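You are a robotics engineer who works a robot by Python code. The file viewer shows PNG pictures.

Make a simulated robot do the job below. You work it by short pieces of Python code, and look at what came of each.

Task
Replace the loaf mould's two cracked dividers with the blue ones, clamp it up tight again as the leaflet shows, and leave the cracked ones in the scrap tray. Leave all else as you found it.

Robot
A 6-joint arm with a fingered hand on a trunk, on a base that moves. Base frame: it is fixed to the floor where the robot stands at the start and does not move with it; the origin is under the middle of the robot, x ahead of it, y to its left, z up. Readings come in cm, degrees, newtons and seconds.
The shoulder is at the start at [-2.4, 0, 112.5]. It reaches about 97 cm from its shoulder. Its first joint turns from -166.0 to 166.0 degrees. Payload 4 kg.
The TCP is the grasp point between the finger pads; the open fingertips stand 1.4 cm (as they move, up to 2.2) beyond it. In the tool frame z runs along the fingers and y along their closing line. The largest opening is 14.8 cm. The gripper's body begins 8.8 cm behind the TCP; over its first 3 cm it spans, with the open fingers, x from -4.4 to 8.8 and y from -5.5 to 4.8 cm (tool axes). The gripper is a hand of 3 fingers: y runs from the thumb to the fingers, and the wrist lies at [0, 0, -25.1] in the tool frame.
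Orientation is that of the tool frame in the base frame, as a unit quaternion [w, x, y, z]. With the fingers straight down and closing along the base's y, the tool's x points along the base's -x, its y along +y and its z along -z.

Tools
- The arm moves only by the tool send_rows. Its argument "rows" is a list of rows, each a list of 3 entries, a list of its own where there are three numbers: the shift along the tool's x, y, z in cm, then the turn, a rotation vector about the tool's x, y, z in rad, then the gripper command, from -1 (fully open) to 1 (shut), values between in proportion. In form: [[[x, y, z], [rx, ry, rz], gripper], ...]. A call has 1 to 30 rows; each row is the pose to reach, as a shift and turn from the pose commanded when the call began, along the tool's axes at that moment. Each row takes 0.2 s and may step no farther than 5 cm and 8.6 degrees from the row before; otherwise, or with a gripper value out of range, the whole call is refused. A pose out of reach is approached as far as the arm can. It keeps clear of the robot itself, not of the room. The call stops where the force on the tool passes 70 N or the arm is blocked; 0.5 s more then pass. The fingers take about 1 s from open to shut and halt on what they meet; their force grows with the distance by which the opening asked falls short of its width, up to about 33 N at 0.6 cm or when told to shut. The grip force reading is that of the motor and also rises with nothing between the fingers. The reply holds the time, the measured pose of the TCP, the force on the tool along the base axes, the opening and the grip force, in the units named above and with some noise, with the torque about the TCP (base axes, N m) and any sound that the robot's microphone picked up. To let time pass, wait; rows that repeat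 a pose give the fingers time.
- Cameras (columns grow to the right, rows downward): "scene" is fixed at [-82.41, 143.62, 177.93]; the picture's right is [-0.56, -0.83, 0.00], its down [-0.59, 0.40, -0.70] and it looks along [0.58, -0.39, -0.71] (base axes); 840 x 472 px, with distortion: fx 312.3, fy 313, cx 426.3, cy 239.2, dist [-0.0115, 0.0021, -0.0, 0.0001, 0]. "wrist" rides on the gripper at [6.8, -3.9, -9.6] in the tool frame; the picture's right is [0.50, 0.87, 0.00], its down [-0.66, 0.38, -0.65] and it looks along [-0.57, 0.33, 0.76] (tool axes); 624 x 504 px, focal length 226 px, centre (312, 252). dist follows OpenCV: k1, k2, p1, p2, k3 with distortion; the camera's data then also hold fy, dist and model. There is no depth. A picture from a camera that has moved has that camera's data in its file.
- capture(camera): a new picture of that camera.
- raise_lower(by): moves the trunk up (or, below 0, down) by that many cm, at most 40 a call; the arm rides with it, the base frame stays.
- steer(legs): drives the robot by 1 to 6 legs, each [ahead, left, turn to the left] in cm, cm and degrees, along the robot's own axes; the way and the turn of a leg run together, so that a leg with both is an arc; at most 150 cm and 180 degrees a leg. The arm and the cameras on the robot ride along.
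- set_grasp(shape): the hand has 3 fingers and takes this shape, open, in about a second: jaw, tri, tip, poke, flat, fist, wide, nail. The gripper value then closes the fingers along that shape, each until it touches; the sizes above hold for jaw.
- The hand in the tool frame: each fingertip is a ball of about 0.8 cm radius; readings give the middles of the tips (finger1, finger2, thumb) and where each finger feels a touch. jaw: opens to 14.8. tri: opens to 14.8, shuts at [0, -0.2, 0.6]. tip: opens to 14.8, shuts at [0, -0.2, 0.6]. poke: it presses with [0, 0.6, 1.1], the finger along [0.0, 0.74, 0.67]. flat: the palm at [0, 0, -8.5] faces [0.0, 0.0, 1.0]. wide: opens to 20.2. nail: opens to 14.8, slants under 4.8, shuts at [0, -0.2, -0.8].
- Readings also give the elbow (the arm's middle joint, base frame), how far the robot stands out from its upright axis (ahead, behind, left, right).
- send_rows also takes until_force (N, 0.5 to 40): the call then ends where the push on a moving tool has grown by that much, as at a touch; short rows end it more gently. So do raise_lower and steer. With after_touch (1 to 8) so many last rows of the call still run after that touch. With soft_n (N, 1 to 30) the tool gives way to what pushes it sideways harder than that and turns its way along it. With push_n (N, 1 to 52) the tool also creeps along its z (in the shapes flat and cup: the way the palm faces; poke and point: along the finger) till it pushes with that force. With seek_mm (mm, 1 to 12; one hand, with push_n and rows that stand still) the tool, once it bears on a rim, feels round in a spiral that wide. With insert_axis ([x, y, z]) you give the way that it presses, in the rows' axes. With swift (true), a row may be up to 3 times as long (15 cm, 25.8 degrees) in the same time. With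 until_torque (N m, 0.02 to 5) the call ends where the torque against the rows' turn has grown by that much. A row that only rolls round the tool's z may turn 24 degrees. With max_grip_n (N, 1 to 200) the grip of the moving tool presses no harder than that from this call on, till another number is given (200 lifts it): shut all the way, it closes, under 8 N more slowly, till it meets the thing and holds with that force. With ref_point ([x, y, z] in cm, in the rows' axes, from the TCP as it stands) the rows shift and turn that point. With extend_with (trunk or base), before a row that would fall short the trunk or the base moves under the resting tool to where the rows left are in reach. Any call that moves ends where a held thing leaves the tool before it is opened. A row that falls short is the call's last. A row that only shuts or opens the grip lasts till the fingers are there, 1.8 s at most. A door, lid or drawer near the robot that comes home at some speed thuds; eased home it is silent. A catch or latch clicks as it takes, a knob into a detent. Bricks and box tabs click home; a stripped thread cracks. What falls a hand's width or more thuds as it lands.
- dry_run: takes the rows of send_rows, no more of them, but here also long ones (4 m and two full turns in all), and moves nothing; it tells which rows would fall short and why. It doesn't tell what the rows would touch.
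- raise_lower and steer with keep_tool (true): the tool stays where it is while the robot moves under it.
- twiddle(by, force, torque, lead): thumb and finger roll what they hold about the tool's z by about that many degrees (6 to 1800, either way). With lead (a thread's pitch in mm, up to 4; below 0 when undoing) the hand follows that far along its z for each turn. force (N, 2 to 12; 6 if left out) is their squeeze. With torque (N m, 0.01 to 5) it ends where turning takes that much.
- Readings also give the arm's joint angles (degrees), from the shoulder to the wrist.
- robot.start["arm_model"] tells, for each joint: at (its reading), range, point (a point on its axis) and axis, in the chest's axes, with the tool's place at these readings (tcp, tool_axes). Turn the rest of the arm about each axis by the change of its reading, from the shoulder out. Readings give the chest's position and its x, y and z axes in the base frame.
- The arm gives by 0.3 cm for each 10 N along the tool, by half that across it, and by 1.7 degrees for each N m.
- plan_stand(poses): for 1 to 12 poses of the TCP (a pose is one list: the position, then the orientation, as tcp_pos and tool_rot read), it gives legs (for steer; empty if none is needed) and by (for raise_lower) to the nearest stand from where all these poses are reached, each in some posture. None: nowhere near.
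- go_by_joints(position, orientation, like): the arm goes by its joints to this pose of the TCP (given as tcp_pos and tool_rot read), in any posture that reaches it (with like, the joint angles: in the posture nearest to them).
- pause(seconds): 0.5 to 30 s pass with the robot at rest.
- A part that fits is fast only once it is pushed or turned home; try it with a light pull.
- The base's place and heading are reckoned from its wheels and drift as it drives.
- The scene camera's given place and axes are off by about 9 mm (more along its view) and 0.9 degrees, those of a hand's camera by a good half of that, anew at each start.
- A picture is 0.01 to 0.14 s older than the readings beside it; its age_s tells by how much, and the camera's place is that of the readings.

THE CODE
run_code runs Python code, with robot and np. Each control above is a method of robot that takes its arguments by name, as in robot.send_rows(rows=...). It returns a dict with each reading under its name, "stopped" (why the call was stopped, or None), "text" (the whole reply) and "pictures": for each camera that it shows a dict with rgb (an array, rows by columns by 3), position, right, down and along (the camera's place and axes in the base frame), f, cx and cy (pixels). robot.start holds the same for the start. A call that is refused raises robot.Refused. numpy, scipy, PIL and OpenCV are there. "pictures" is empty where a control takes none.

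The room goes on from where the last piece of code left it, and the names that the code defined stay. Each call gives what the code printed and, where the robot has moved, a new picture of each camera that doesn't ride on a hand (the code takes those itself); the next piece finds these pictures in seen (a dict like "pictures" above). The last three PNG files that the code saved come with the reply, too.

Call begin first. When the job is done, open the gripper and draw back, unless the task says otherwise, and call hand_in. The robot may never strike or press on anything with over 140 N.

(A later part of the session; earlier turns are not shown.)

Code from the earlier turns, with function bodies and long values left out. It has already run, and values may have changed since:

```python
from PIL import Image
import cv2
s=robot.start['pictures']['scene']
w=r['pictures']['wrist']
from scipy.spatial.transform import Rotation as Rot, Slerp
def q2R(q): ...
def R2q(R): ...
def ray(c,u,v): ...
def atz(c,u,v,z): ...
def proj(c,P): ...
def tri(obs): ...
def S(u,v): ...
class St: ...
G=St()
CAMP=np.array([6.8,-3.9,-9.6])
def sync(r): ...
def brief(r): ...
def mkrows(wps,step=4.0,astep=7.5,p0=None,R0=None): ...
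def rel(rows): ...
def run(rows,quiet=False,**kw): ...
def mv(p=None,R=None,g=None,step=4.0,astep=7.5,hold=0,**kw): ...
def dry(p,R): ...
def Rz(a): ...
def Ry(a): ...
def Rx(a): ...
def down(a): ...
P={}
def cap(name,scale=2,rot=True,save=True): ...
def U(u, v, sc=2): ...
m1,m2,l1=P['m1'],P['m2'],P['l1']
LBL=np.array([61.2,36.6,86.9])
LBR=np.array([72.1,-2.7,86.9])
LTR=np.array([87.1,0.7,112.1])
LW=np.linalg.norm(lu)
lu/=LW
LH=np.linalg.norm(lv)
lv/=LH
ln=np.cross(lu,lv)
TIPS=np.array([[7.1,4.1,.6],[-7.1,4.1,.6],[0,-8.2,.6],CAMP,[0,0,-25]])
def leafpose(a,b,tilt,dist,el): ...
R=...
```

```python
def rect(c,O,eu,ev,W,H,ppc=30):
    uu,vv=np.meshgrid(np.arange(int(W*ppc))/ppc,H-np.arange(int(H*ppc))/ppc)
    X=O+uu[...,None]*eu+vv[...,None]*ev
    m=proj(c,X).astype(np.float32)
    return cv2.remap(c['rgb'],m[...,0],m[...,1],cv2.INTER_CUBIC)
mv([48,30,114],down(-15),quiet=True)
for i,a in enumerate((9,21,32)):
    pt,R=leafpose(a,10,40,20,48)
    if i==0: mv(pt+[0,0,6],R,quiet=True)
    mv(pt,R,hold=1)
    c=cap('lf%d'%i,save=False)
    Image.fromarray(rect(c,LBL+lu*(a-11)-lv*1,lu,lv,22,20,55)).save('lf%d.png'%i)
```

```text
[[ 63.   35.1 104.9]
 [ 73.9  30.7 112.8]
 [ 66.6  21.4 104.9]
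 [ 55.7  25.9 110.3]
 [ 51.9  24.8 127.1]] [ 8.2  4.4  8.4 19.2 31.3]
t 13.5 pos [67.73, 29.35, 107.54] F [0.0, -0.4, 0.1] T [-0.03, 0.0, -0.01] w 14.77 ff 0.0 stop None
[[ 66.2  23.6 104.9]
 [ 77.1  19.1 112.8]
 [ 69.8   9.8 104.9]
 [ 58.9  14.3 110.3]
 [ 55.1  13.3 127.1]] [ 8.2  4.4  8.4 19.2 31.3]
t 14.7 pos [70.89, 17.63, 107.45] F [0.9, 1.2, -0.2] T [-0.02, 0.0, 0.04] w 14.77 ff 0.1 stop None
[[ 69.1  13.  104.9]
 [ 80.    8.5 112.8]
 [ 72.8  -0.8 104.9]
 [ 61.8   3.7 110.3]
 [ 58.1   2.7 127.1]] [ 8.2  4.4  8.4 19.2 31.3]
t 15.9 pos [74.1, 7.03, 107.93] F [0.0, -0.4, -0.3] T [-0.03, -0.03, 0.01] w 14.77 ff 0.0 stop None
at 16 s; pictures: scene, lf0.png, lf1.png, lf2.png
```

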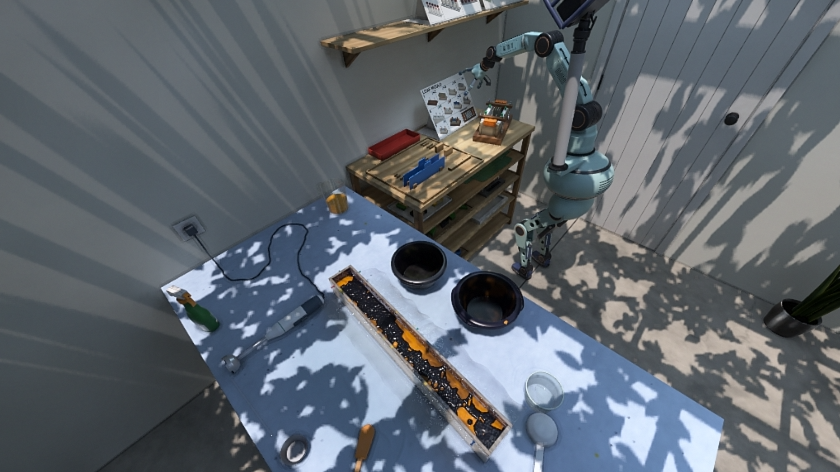

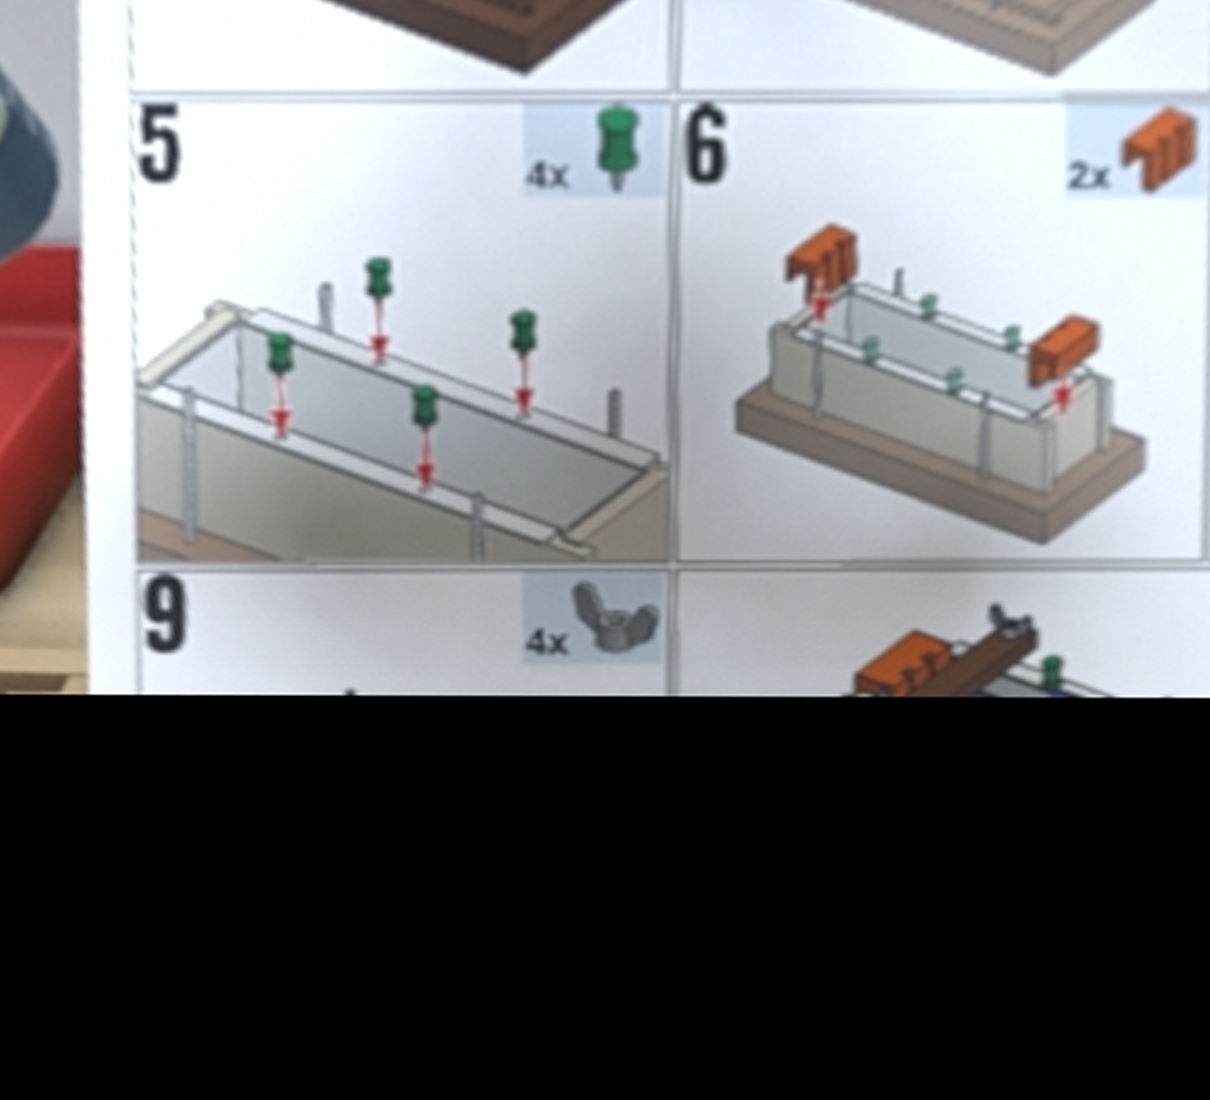

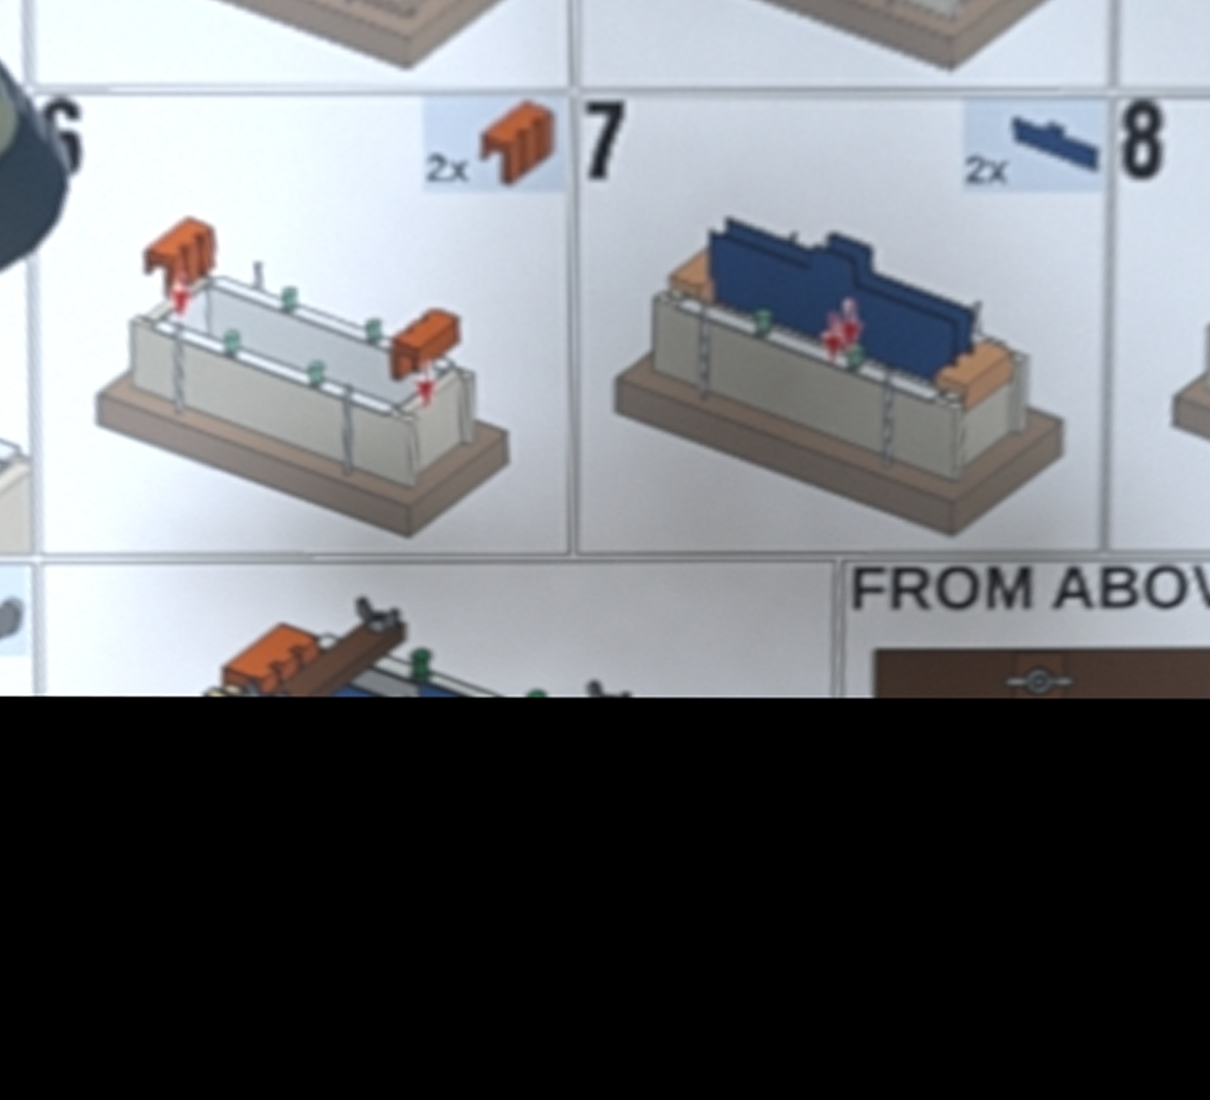

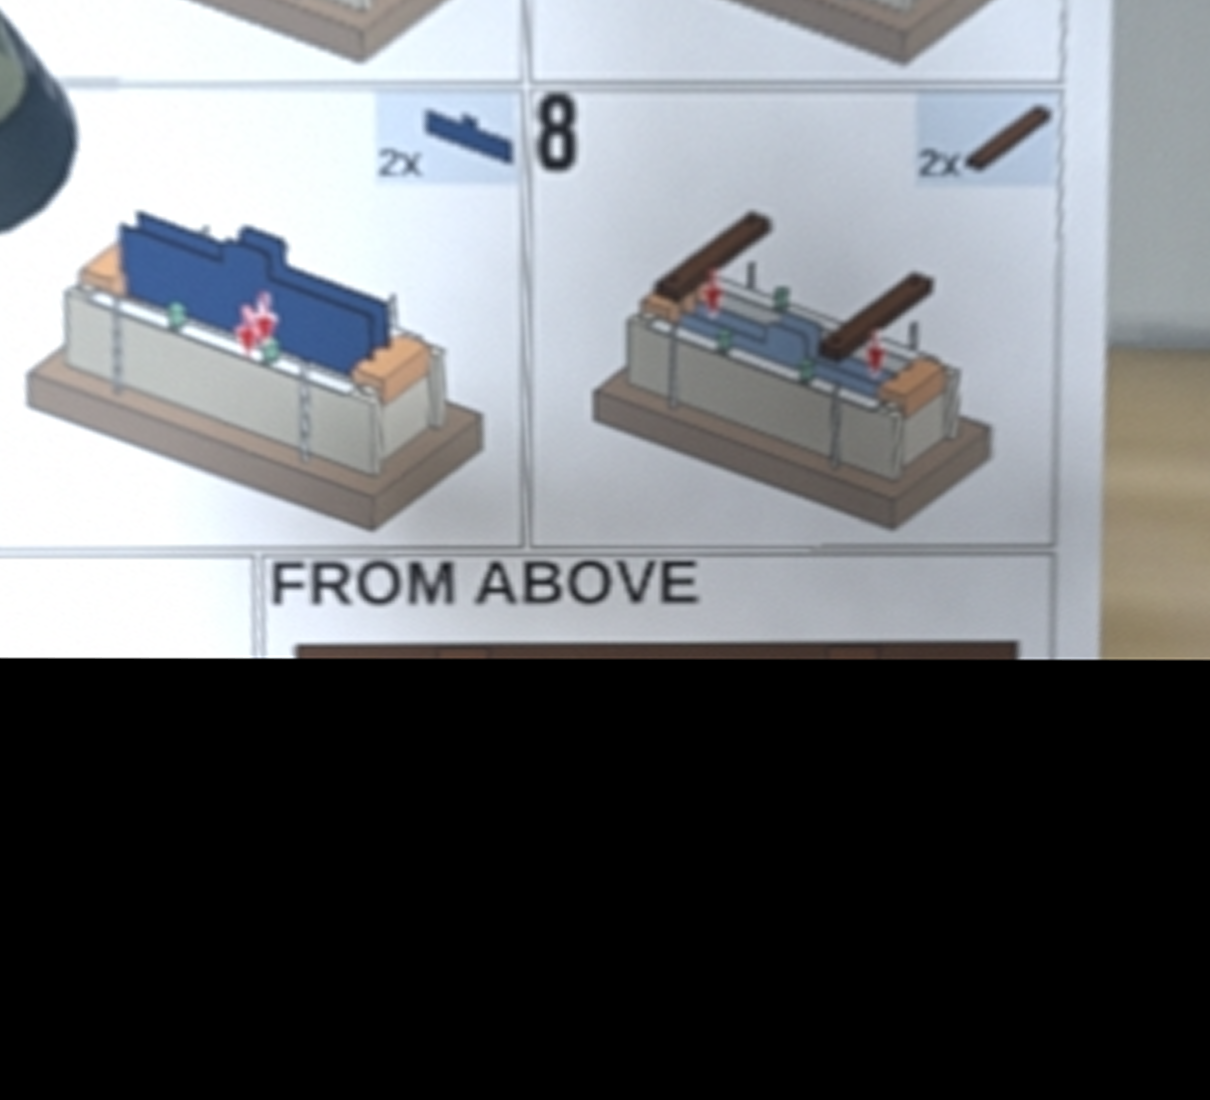

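```python
mv(G.p+[-5,0,3],quiet=True)
for i,a in enumerate((30,10)):
    pt,R=leafpose(a,5,22,24,48)
    mv(pt,R,hold=1)
    c=cap('lg%d'%i,save=False)
    Image.fromarray(rect(c,LBL+lu*(a-13)-lv*1,lu,lv,26,13,50)).save('lg%d.png'%i)
```

```text
[[ 61.4  13.  100.9]
 [ 74.3   9.  105.6]
 [ 65.1  -0.8 100.9]
 [ 56.2   4.2 109. ]
 [ 57.7   4.6 126.2]] [12.5  5.2 12.6 23.  30.7]
t 18.0 pos [67.17, 7.2, 103.13] F [-0.4, -0.3, -0.8] T [-0.02, 0.03, 0.04] w 14.77 ff 0.1 stop None
[[ 56.1  32.2 100.9]
 [ 68.9  28.3 105.6]
 [ 59.8  18.5 100.9]
 [ 50.9  23.5 109. ]
 [ 52.3  23.9 126.2]] [12.5  5.2 12.6 23.  30.7]
t 19.5 pos [61.39, 26.54, 102.69] F [-0.7, -0.7, -0.5] T [0.05, 0.01, 0.01] w 14.77 ff 0.1 stop None
at 20 s; pictures: scene, lg0.png, lg1.png
```

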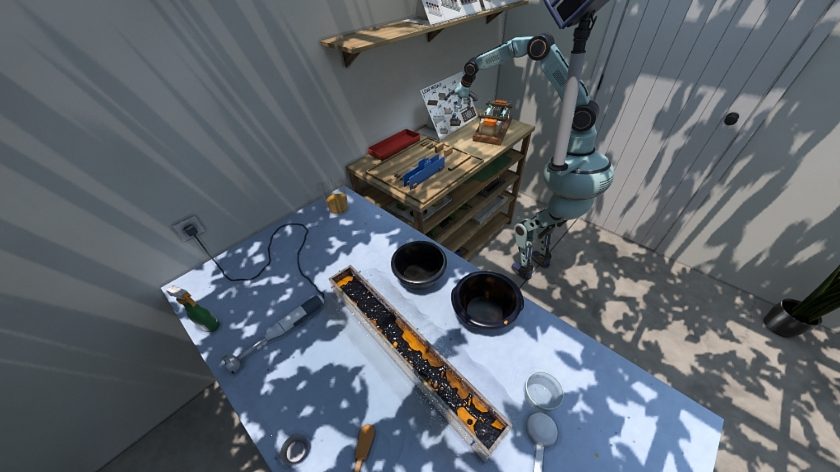

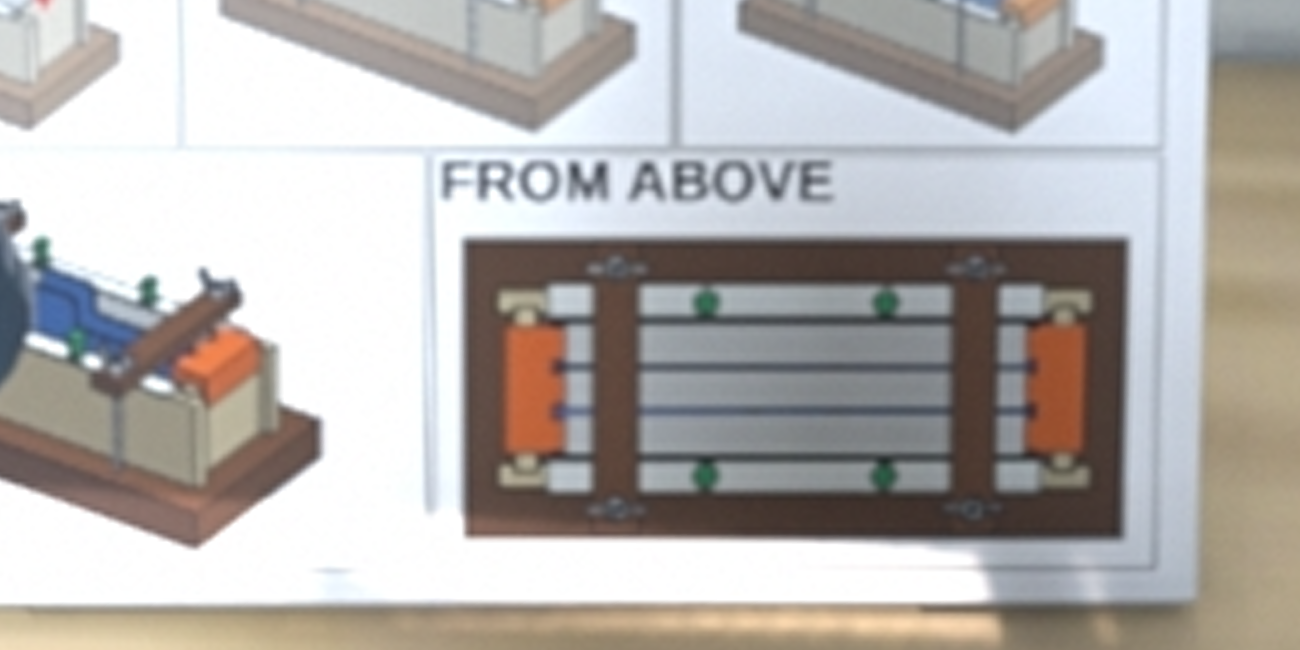

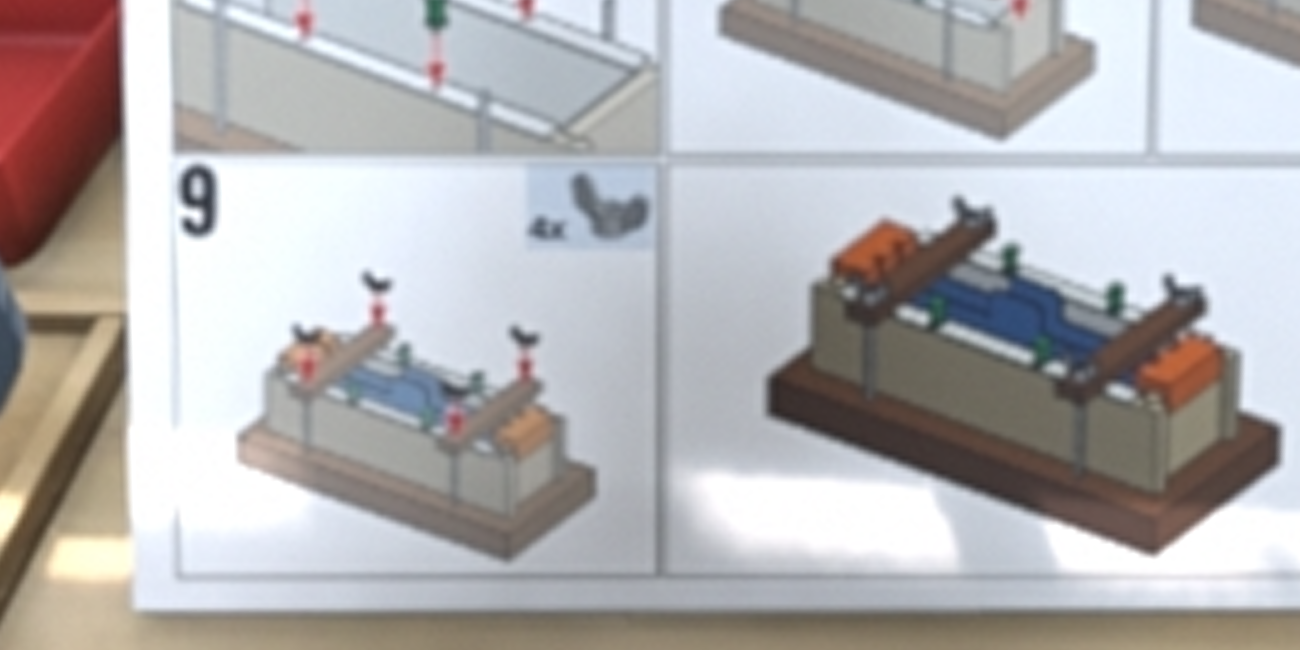

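```python
mv([56,24,113],quiet=True)
mv([50,5,112],down(5),hold=2)
for i in range(5):
    r=robot.pause(seconds=0.5); c=robot.capture(camera='wrist'); cc=c['pictures']['wrist']
    print(r['tcp_pos'],r['tool_rot'],r['joint angles'],r['chest position'],cc['position'],cc['along'].tolist())
print(r['text']); print(c.keys())
cap('k0')
```

```text
t 22.3 pos [50.34, 5.03, 111.95] F [-0.8, 0.3, 0.3] T [0.0, 0.01, -0.01] w 14.77 ff 0.0 stop None
[50.34, 5.06, 111.94] [0.001, -0.046, 0.999, 0.001] [-6.1, 17.0, 0.0, 85.2, -0.8, 70.1, -89.0] [-5.35, 0.01, 113.09] [ 43.78   0.69 121.5 ] [0.537, 0.3792, -0.7536]
[50.34, 5.06, 111.94] [0.002, -0.046, 0.999, 0.001] [-6.1, 17.0, 0.0, 85.2, -0.8, 70.1, -89.0] [-5.35, 0.01, 113.09] [ 43.78   0.69 121.5 ] [0.5371, 0.3791, -0.7535]
[50.34, 5.06, 111.94] [0.002, -0.046, 0.999, 0.001] [-6.1, 17.0, 0.0, 85.2, -0.8, 70.1, -89.0] [-5.35, 0.01, 113.09] [ 43.78   0.69 121.5 ] [0.5371, 0.3791, -0.7535]
[50.34, 5.06, 111.94] [0.002, -0.046, 0.999, 0.001] [-6.1, 17.0, 0.0, 85.2, -0.8, 70.1, -89.0] [-5.35, 0.01, 113.09] [ 43.78   0.69 121.5 ] [0.5371, 0.3791, -0.7535]
[50.34, 5.06, 111.94] [0.002, -0.046, 0.999, 0.001] [-6.1, 17.0, 0.0, 85.2, -0.8, 70.1, -89.0] [-5.35, 0.01, 113.09] [ 43.78   0.69 121.5 ] [0.5371, 0.3791, -0.7535]
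clock: 24.9
tcp_pos: [50.34, 5.06, 111.94]
tool_rot: [0.002, -0.046, 0.999, 0.001]
contact_force: [0.2, -0.3, 0.9]
mean force: [0.37, 0.32, 0.45]
torque: [0.03, -0.01, 0.03]
grip_width: 14.77
finger_force: 0.0
shape: jaw
fingertips: [[7.1, 4.07, 0.56], [-7.09, 4.02, 0.61], [-0.02, -8.19, 0.57]]
joint angles: [-6.1, 17.0, 0.0, 85.2, -0.8, 70.1, -89.0]
elbow: [16.51, 1.63, 144.98]
trunk travel left (down, up): [-27.5, 4.2]
robot x, y, heading: [0.22, -0.07, 0.1]
stands out: [58.1, 27.7, 33.9, 26.0]
chest position: [-5.35, 0.01, 113.09]
chest axes: [[0.9914, 0.0, -0.1311], [0.0, 1.0, 0.0], [0.1311, 0.0, 0.9914]]
dict_keys(['stopped', 'text', 'taken', 'pictures'])
at 25 s; pictures: scene, k0.png
```

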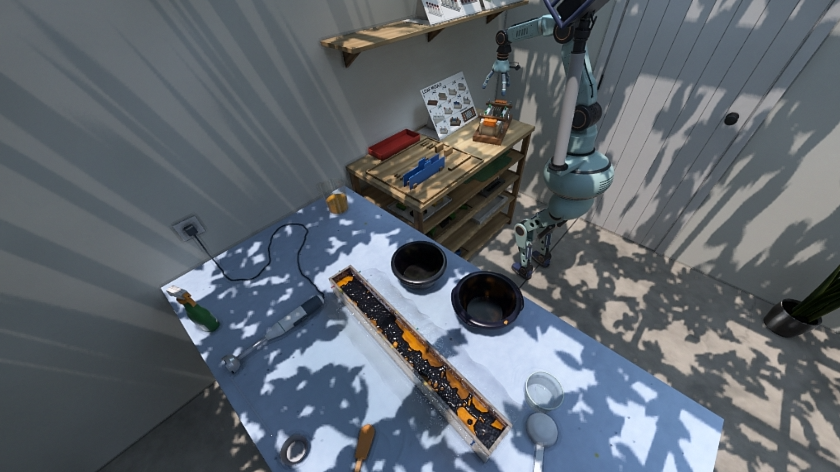

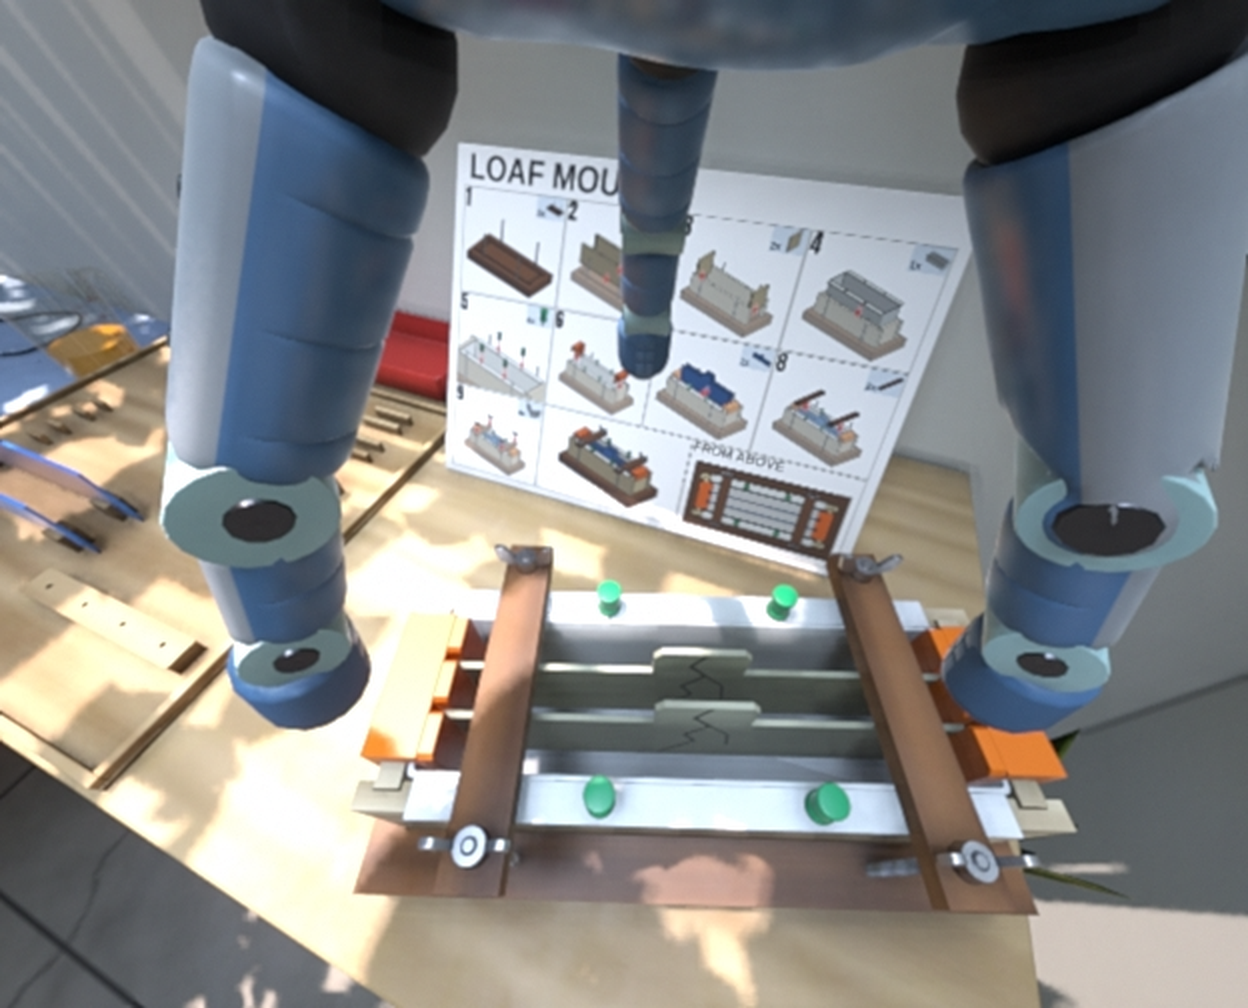

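```python
def cap(name,scale=2,rot=True,save=True):
    r0=robot.pause(seconds=0.5); G.last=r0
    r=robot.capture(camera='wrist');c=r['pictures']['wrist'];P[name]=c
    c['tp']=np.array(r0['tcp_pos']);c['tq']=r0['tool_rot'];c['tips']=r0['fingertips'];c['base']=r0['robot x, y, heading']
    if save:
        im=Image.fromarray(c['rgb']).resize((624*scale,504*scale),Image.LANCZOS)
        if rot: im=im.rotate(180)
        im.save(name+'.png')
    return c
views=[('k1',[50,0,110],50),('k2',[51,4,110],-40),('k3',[52,3,110],-85),('k4',[53,2,110],-130),('k5',[54,3,110],-175),('k6',[52,0,110],-220)]
for n,p,a in views:
    mv(p,down(a),quiet=True); cap(n); print(n,G.last['tcp_pos'],G.last['joint angles'])
def grid(names,out,sc=1):
    ims=[Image.fromarray(P[n]['rgb']).rotate(180) for n in names]
    W=3 if len(ims)>4 else 2;H=(len(ims)+W-1)//W
    g=Image.new('RGB',(624*W,504*H))
    for i,m in enumerate(ims): g.paste(m,(624*(i%W),504*(i//W)))
    g.save(out)
grid([v[0] for v in views],'g.png')
```

```text
k1 [50.4, 0.02, 110.02] [-0.1, 17.6, 0.0, 87.6, -0.1, 67.1, -140.1]
k2 [51.5, 4.1, 109.94] [-4.7, 19.7, 0.0, 84.5, -0.7, 68.3, -45.2]
k3 [52.36, 3.26, 109.86] [-3.6, 21.1, 0.0, 82.3, -0.5, 69.2, -1.3]
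k4 [53.37, 2.27, 110.1] [-2.5, 22.6, 0.0, 79.6, -0.5, 70.2, 42.6]
k5 [54.41, 3.3, 110.0] [-3.5, 24.4, 0.0, 76.6, -0.5, 71.7, 88.2]
k6 [52.52, 0.48, 109.73] [-0.5, 21.0, 0.0, 82.5, -0.2, 68.8, 130.5]
at 38 s; pictures: scene, k5.png, k6.png, g.png
```

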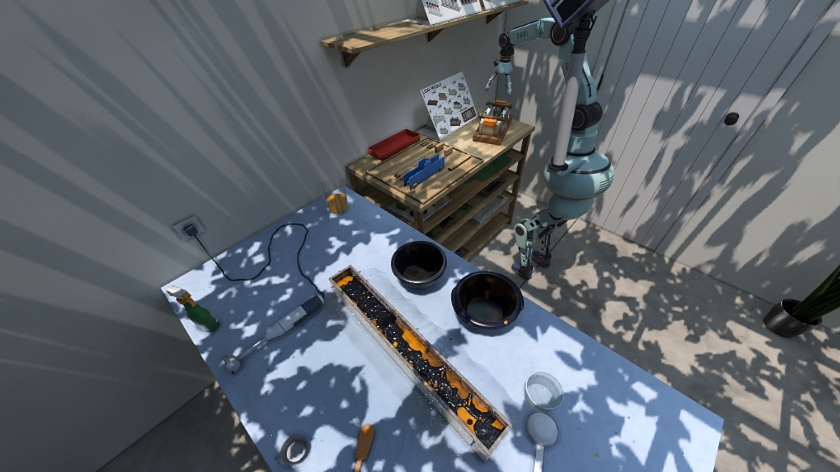

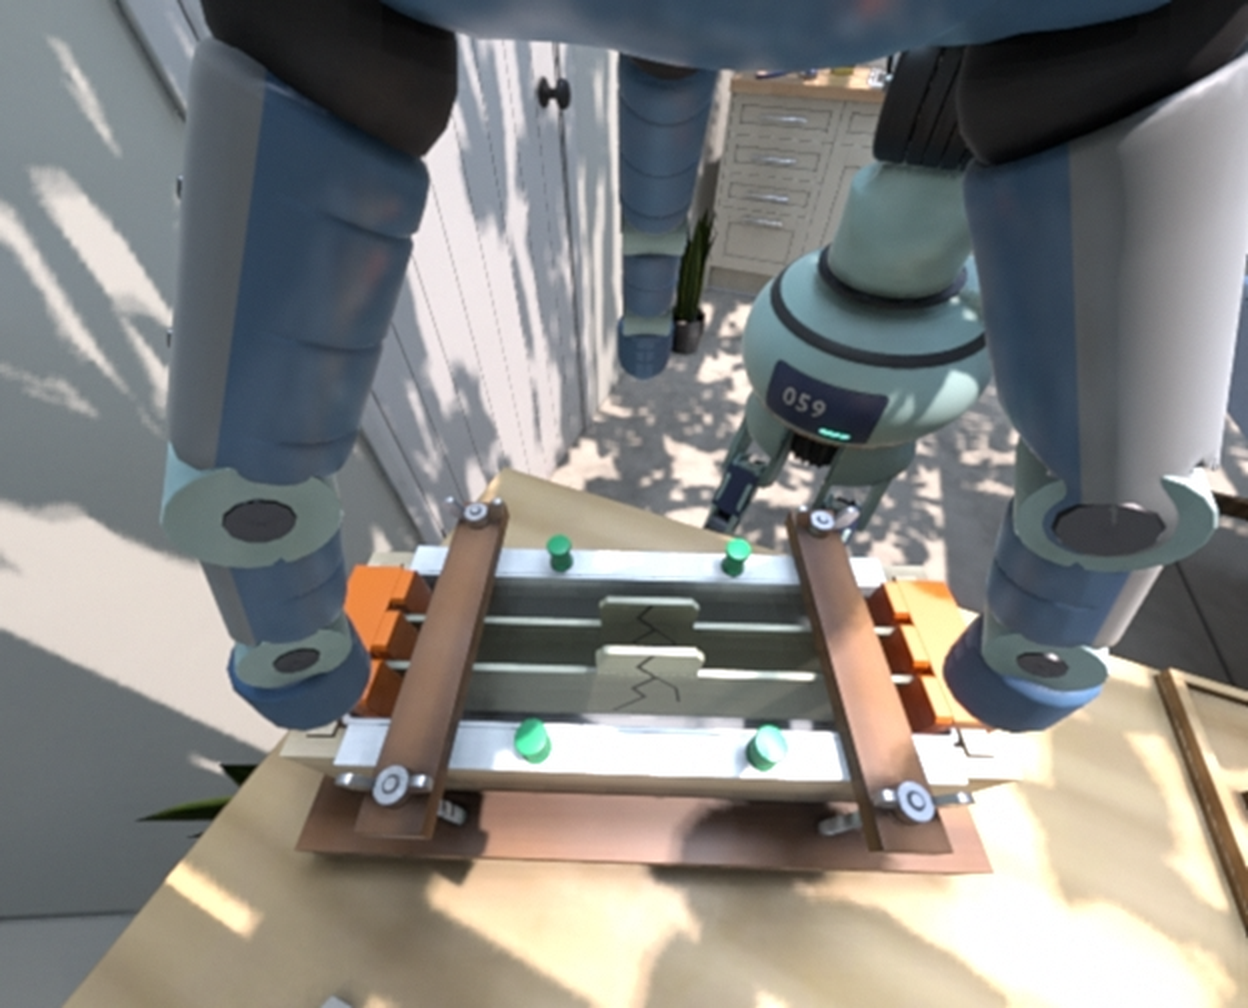

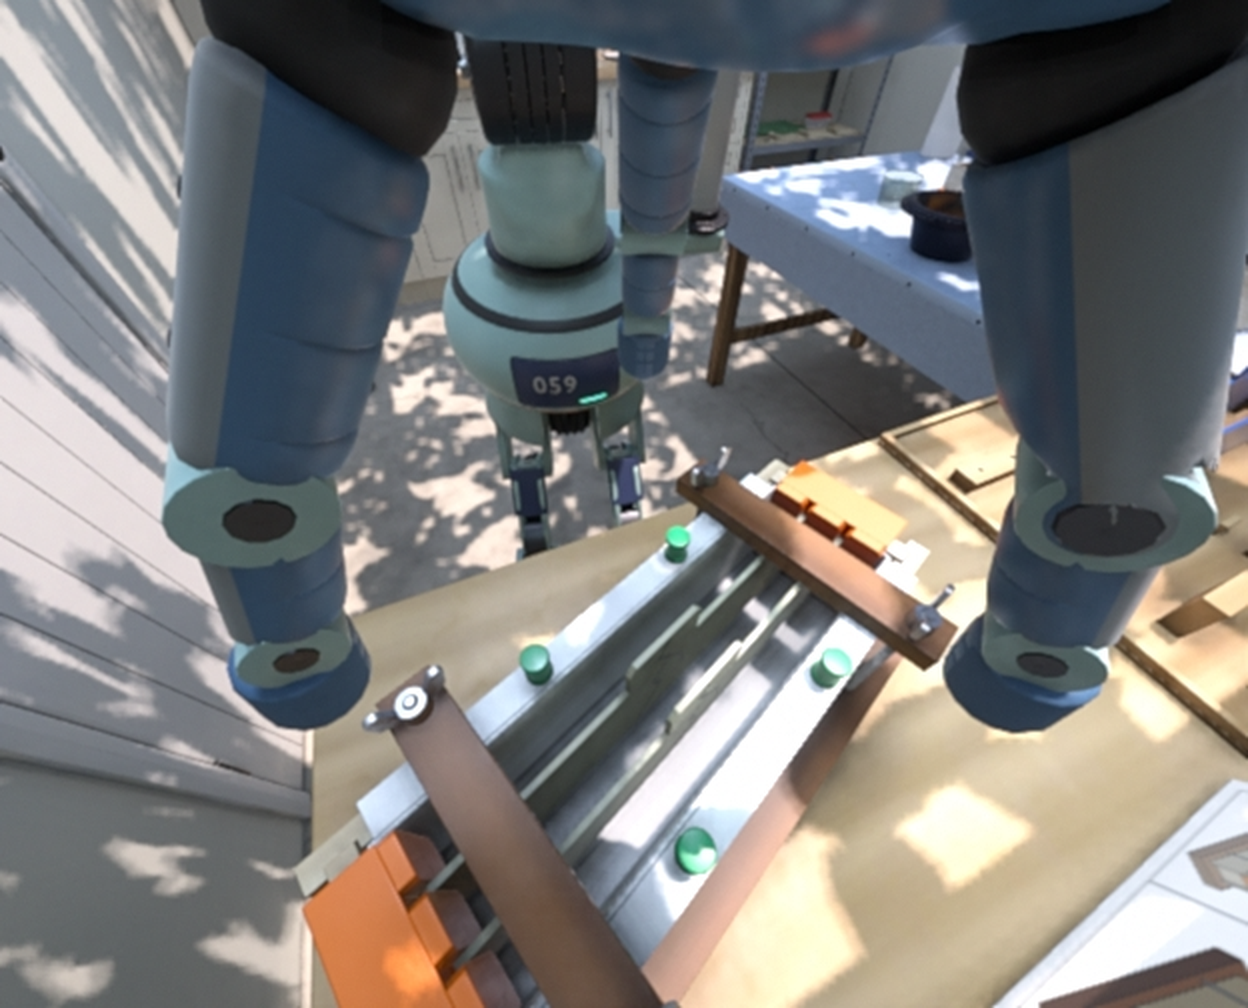

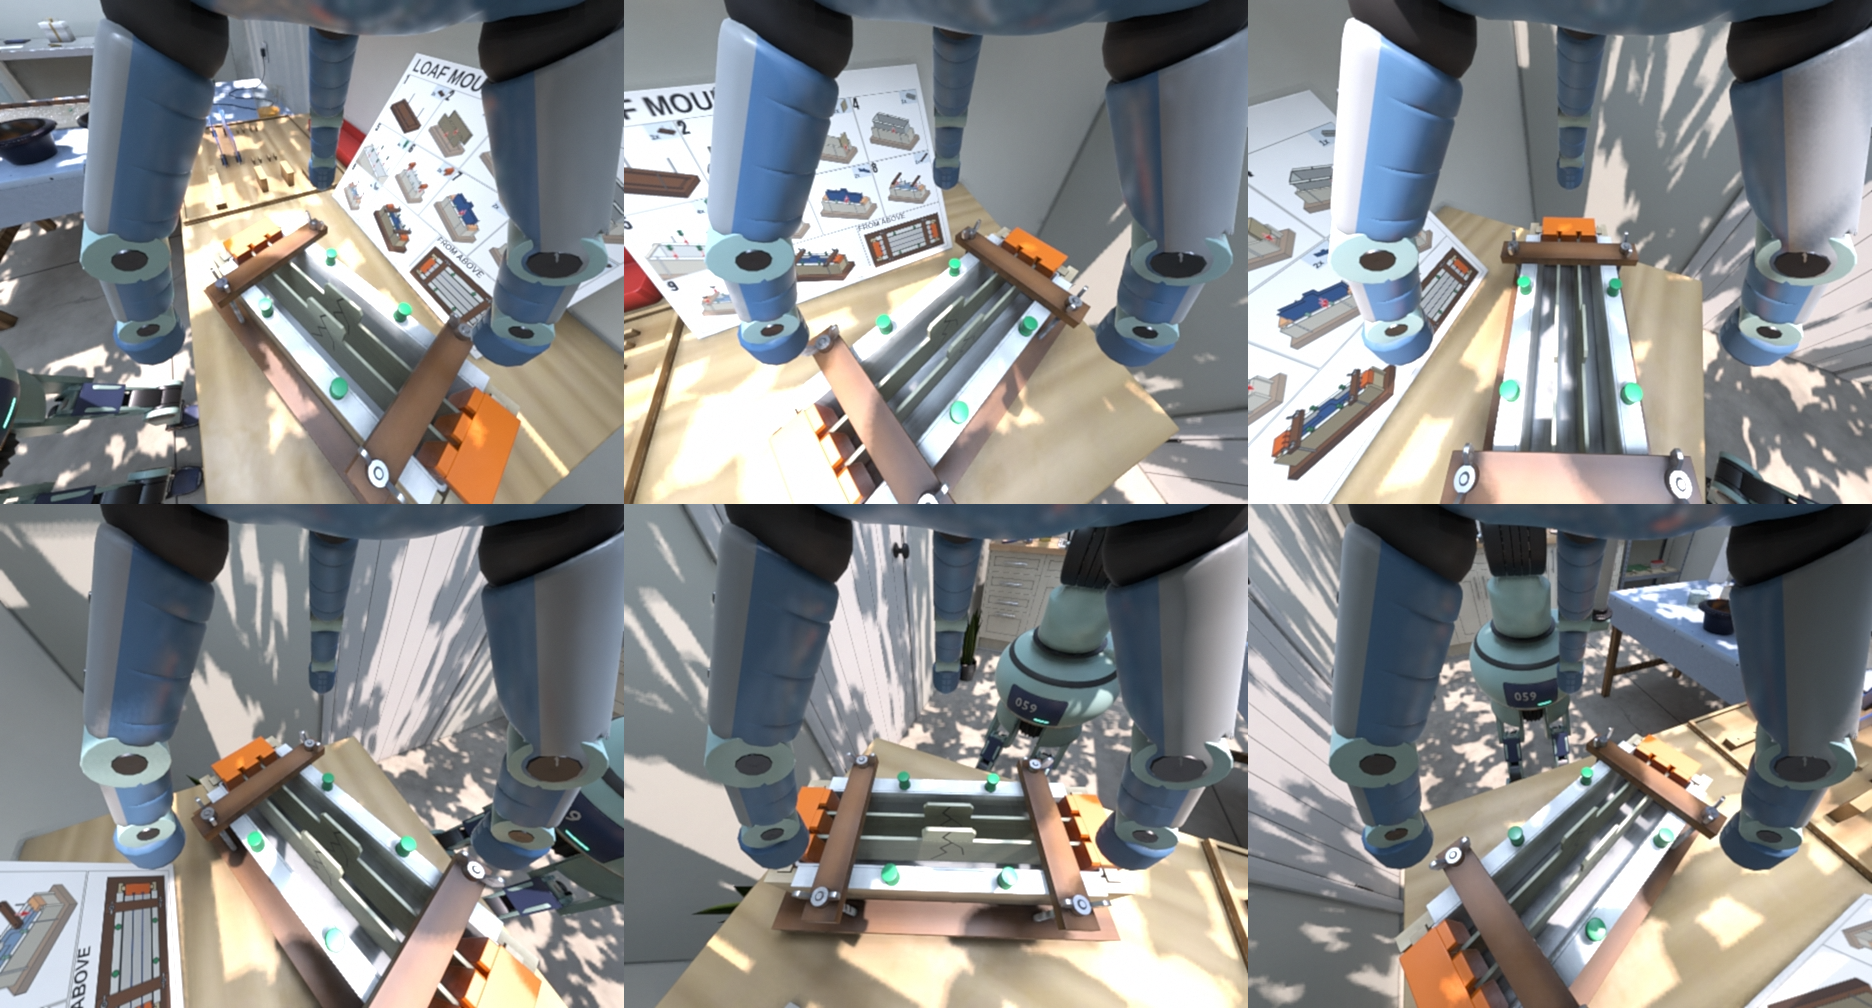

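```python
from PIL import ImageDraw
def ortho(c,C,half=1.5,ppc=50,ang=0):
    n=int(round(2*half*ppc)); t=(np.arange(n)+0.5)/ppc-half
    uu,vv=np.meshgrid(t,-t); A=Rz(ang)
    X=np.array(C)+uu[...,None]*A[:,0]+vv[...,None]*A[:,1]
    m=proj(c,X).astype(np.float32)
    return cv2.remap(c['rgb'],m[...,0],m[...,1],cv2.INTER_CUBIC)
FE={'FR':[63.7,-2.6,99.2],'NR':[52.4,-10.2,99.2],'FL':[52.4,13.8,99.2],'NL':[41.3,6.2,99.2],'p1':[59.26,.48,98.8],'p2':[53.63,8.76,98.8],'p3':[51.14,-5.03,98.8],'p4':[45.55,3.27,98.8]}
VN=['k0','k1','k2','k3','k4','k5','k6']
def montage(VN,FE,out='mo.png',half=1.5,ppc=60,cam=lambda c:c,ang=0):
    n=int(2*half*ppc)
    g=Image.new('RGB',(n*len(FE),n*len(VN)));d=ImageDraw.Draw(g)
    for i,v in enumerate(VN):
        for j,(k,C) in enumerate(FE.items()):
            g.paste(Image.fromarray(ortho(cam(P[v]),C,half,ppc,ang)),(j*n,i*n))
            x,y=j*n+n//2,i*n+n//2
            d.line([x-4,y,x+4,y],fill='red');d.line([x,y-4,x,y+4],fill='red');d.text((j*n+2,i*n+2),v+k,fill='yellow')
    g.save(out)
montage(VN,FE)
```

```text
at 38 s; pictures: mo.png
```

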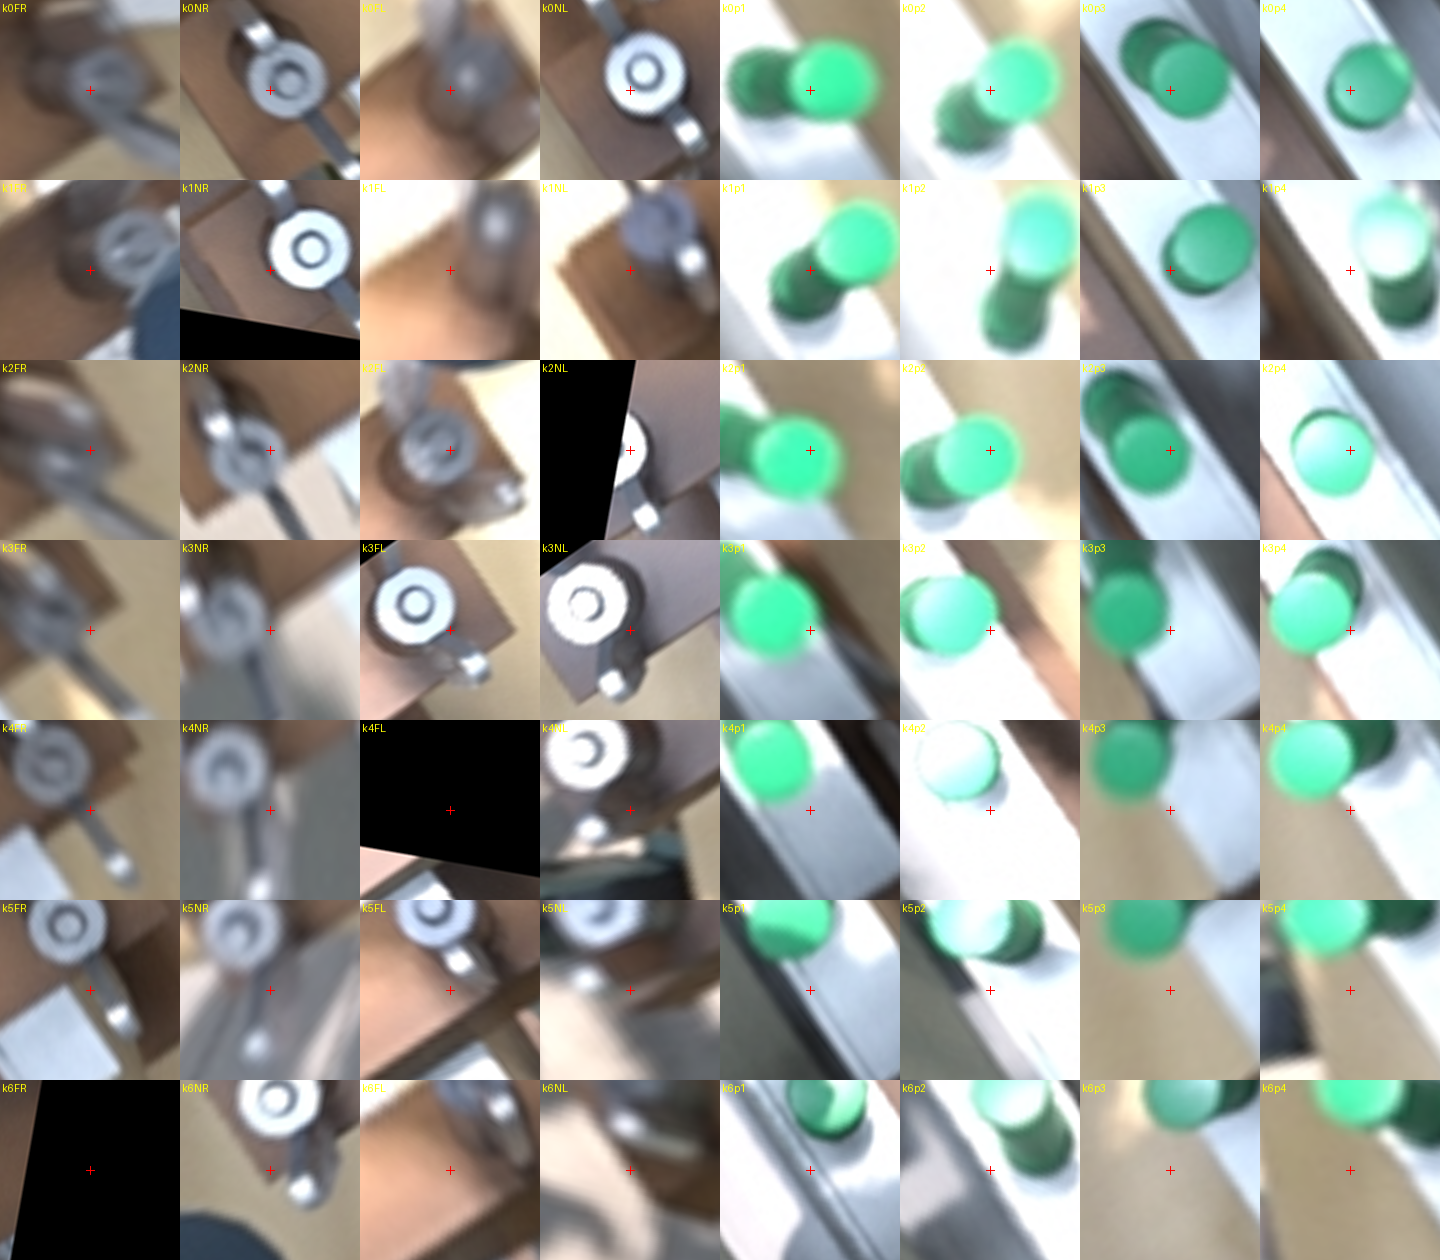

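```python
from scipy.optimize import least_squares
clk={'k0':dict(FR=(106,84),NR=(288,80),NL=(645,72),p1=(833,81),p2=(1017,80),p3=(1190,79),p4=(1372,81)),
'k1':dict(FR=(134,246),NR=(310,249),NL=(660,228),p1=(858,242),p2=(1039,237),p3=(1212,244),p4=(1392,235)),
'k2':dict(NR=(248,455),FL=(440,447),p1=(796,459),p2=(978,455),p3=(1151,455),p4=(1334,456)),
'k3':dict(NR=(228,614),FL=(415,604),NL=(586,603),p1=(772,616),p2=(956,613),p3=(1129,612),p4=(1311,613)),
'k4':dict(FR=(51,767),NR=(228,768),NL=(586,750),p1=(772,761),p2=(956,760),p3=(1132,760),p4=(1312,759)),
'k5':dict(FR=(68,924),NR=(241,931),FL=(435,908),p1=(790,918),p2=(970,918),p3=(1147,921),p4=(1328,916)),
'k6':dict(NR=(277,1097),p1=(828,1091),p2=(1012,1090),p3=(1184,1092),p4=(1362,1088))}
KS=list(FE);OBS=[]
for i,v in enumerate(VN):
    for k,(x,y) in clk[v].items():
        j=KS.index(k); X=np.array(FE[k])+[(x-j*180-90)/60,-(y-i*180-90)/60,0]
        OBS.append((v,k,proj(P[v],X)))
def camfix(c,cal):
    Rc=np.stack([c['right'],c['down'],c['along']],1)
    R2=Rc@Rot.from_rotvec(cal[3:6]).as_matrix()
    d=dict(c);d['position']=c['position']+Rc@cal[:3];d['right'],d['down'],d['along']=R2.T
    if len(cal)>6: d['f']=c['f']*(1+cal[6])
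    return d
def BA(OBS,FE,cal0,extra=None):
    KS=list(FE)
    def res(x):
        cal=x[:6];X=x[6:].reshape(-1,3);cs={v:camfix(P[v],cal) for v in set(o[0] for o in OBS)}
        rr=[proj(cs[v],X[KS.index(k)])-uv for v,k,uv in OBS]
        return np.concatenate(rr+[cal[:3]/0.5*0.3,cal[3:]/0.01*0.3]+([extra(cal)] if extra else []))
    o=least_squares(res,np.concatenate([cal0,np.array([FE[k] for k in KS],float).ravel()]),loss='soft_l1',f_scale=0.5)
    rr=o.fun[:2*len(OBS)];print('rms',np.sqrt(np.mean(rr**2)),'max',abs(rr).max())
    cov=np.linalg.inv(o.jac.T@o.jac)*np.mean(rr**2);sd=np.sqrt(np.diag(cov))
    print('cal',o.x[:3],np.degrees(o.x[3:6]),'sd',sd[:3],np.degrees(sd[3:6]))
    return o.x[:6],{k:o.x[6+3*i:9+3*i] for i,k in enumerate(KS)},rr
CAL,FE,rr=BA(OBS,FE,np.zeros(6));print(FE)
cf=lambda c:camfix(c,CAL)
montage(VN,FE,cam=cf)
```

```text
rms 0.5770956944350186 max 1.9509012850466263
cal [ 1.07  0.57 -0.54] [ 0.39 -0.67 -0.46] sd [0.13 0.8  0.92] [0.28 0.37 0.36]
{'FR': array([63.83, -2.07, 99.79]), 'NR': array([52.37, -9.83, 99.59]), 'FL': array([52.45, 14.78, 99.58]), 'NL': array([41.02,  7.1 , 99.67]), 'p1': array([59.45,  1.09, 99.18]), 'p2': array([53.75,  9.53, 99.17]), 'p3': array([51.13, -4.5 , 99.16]), 'p4': array([45.44,  3.96, 99.26])}
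at 38 s; pictures: mo.png
```

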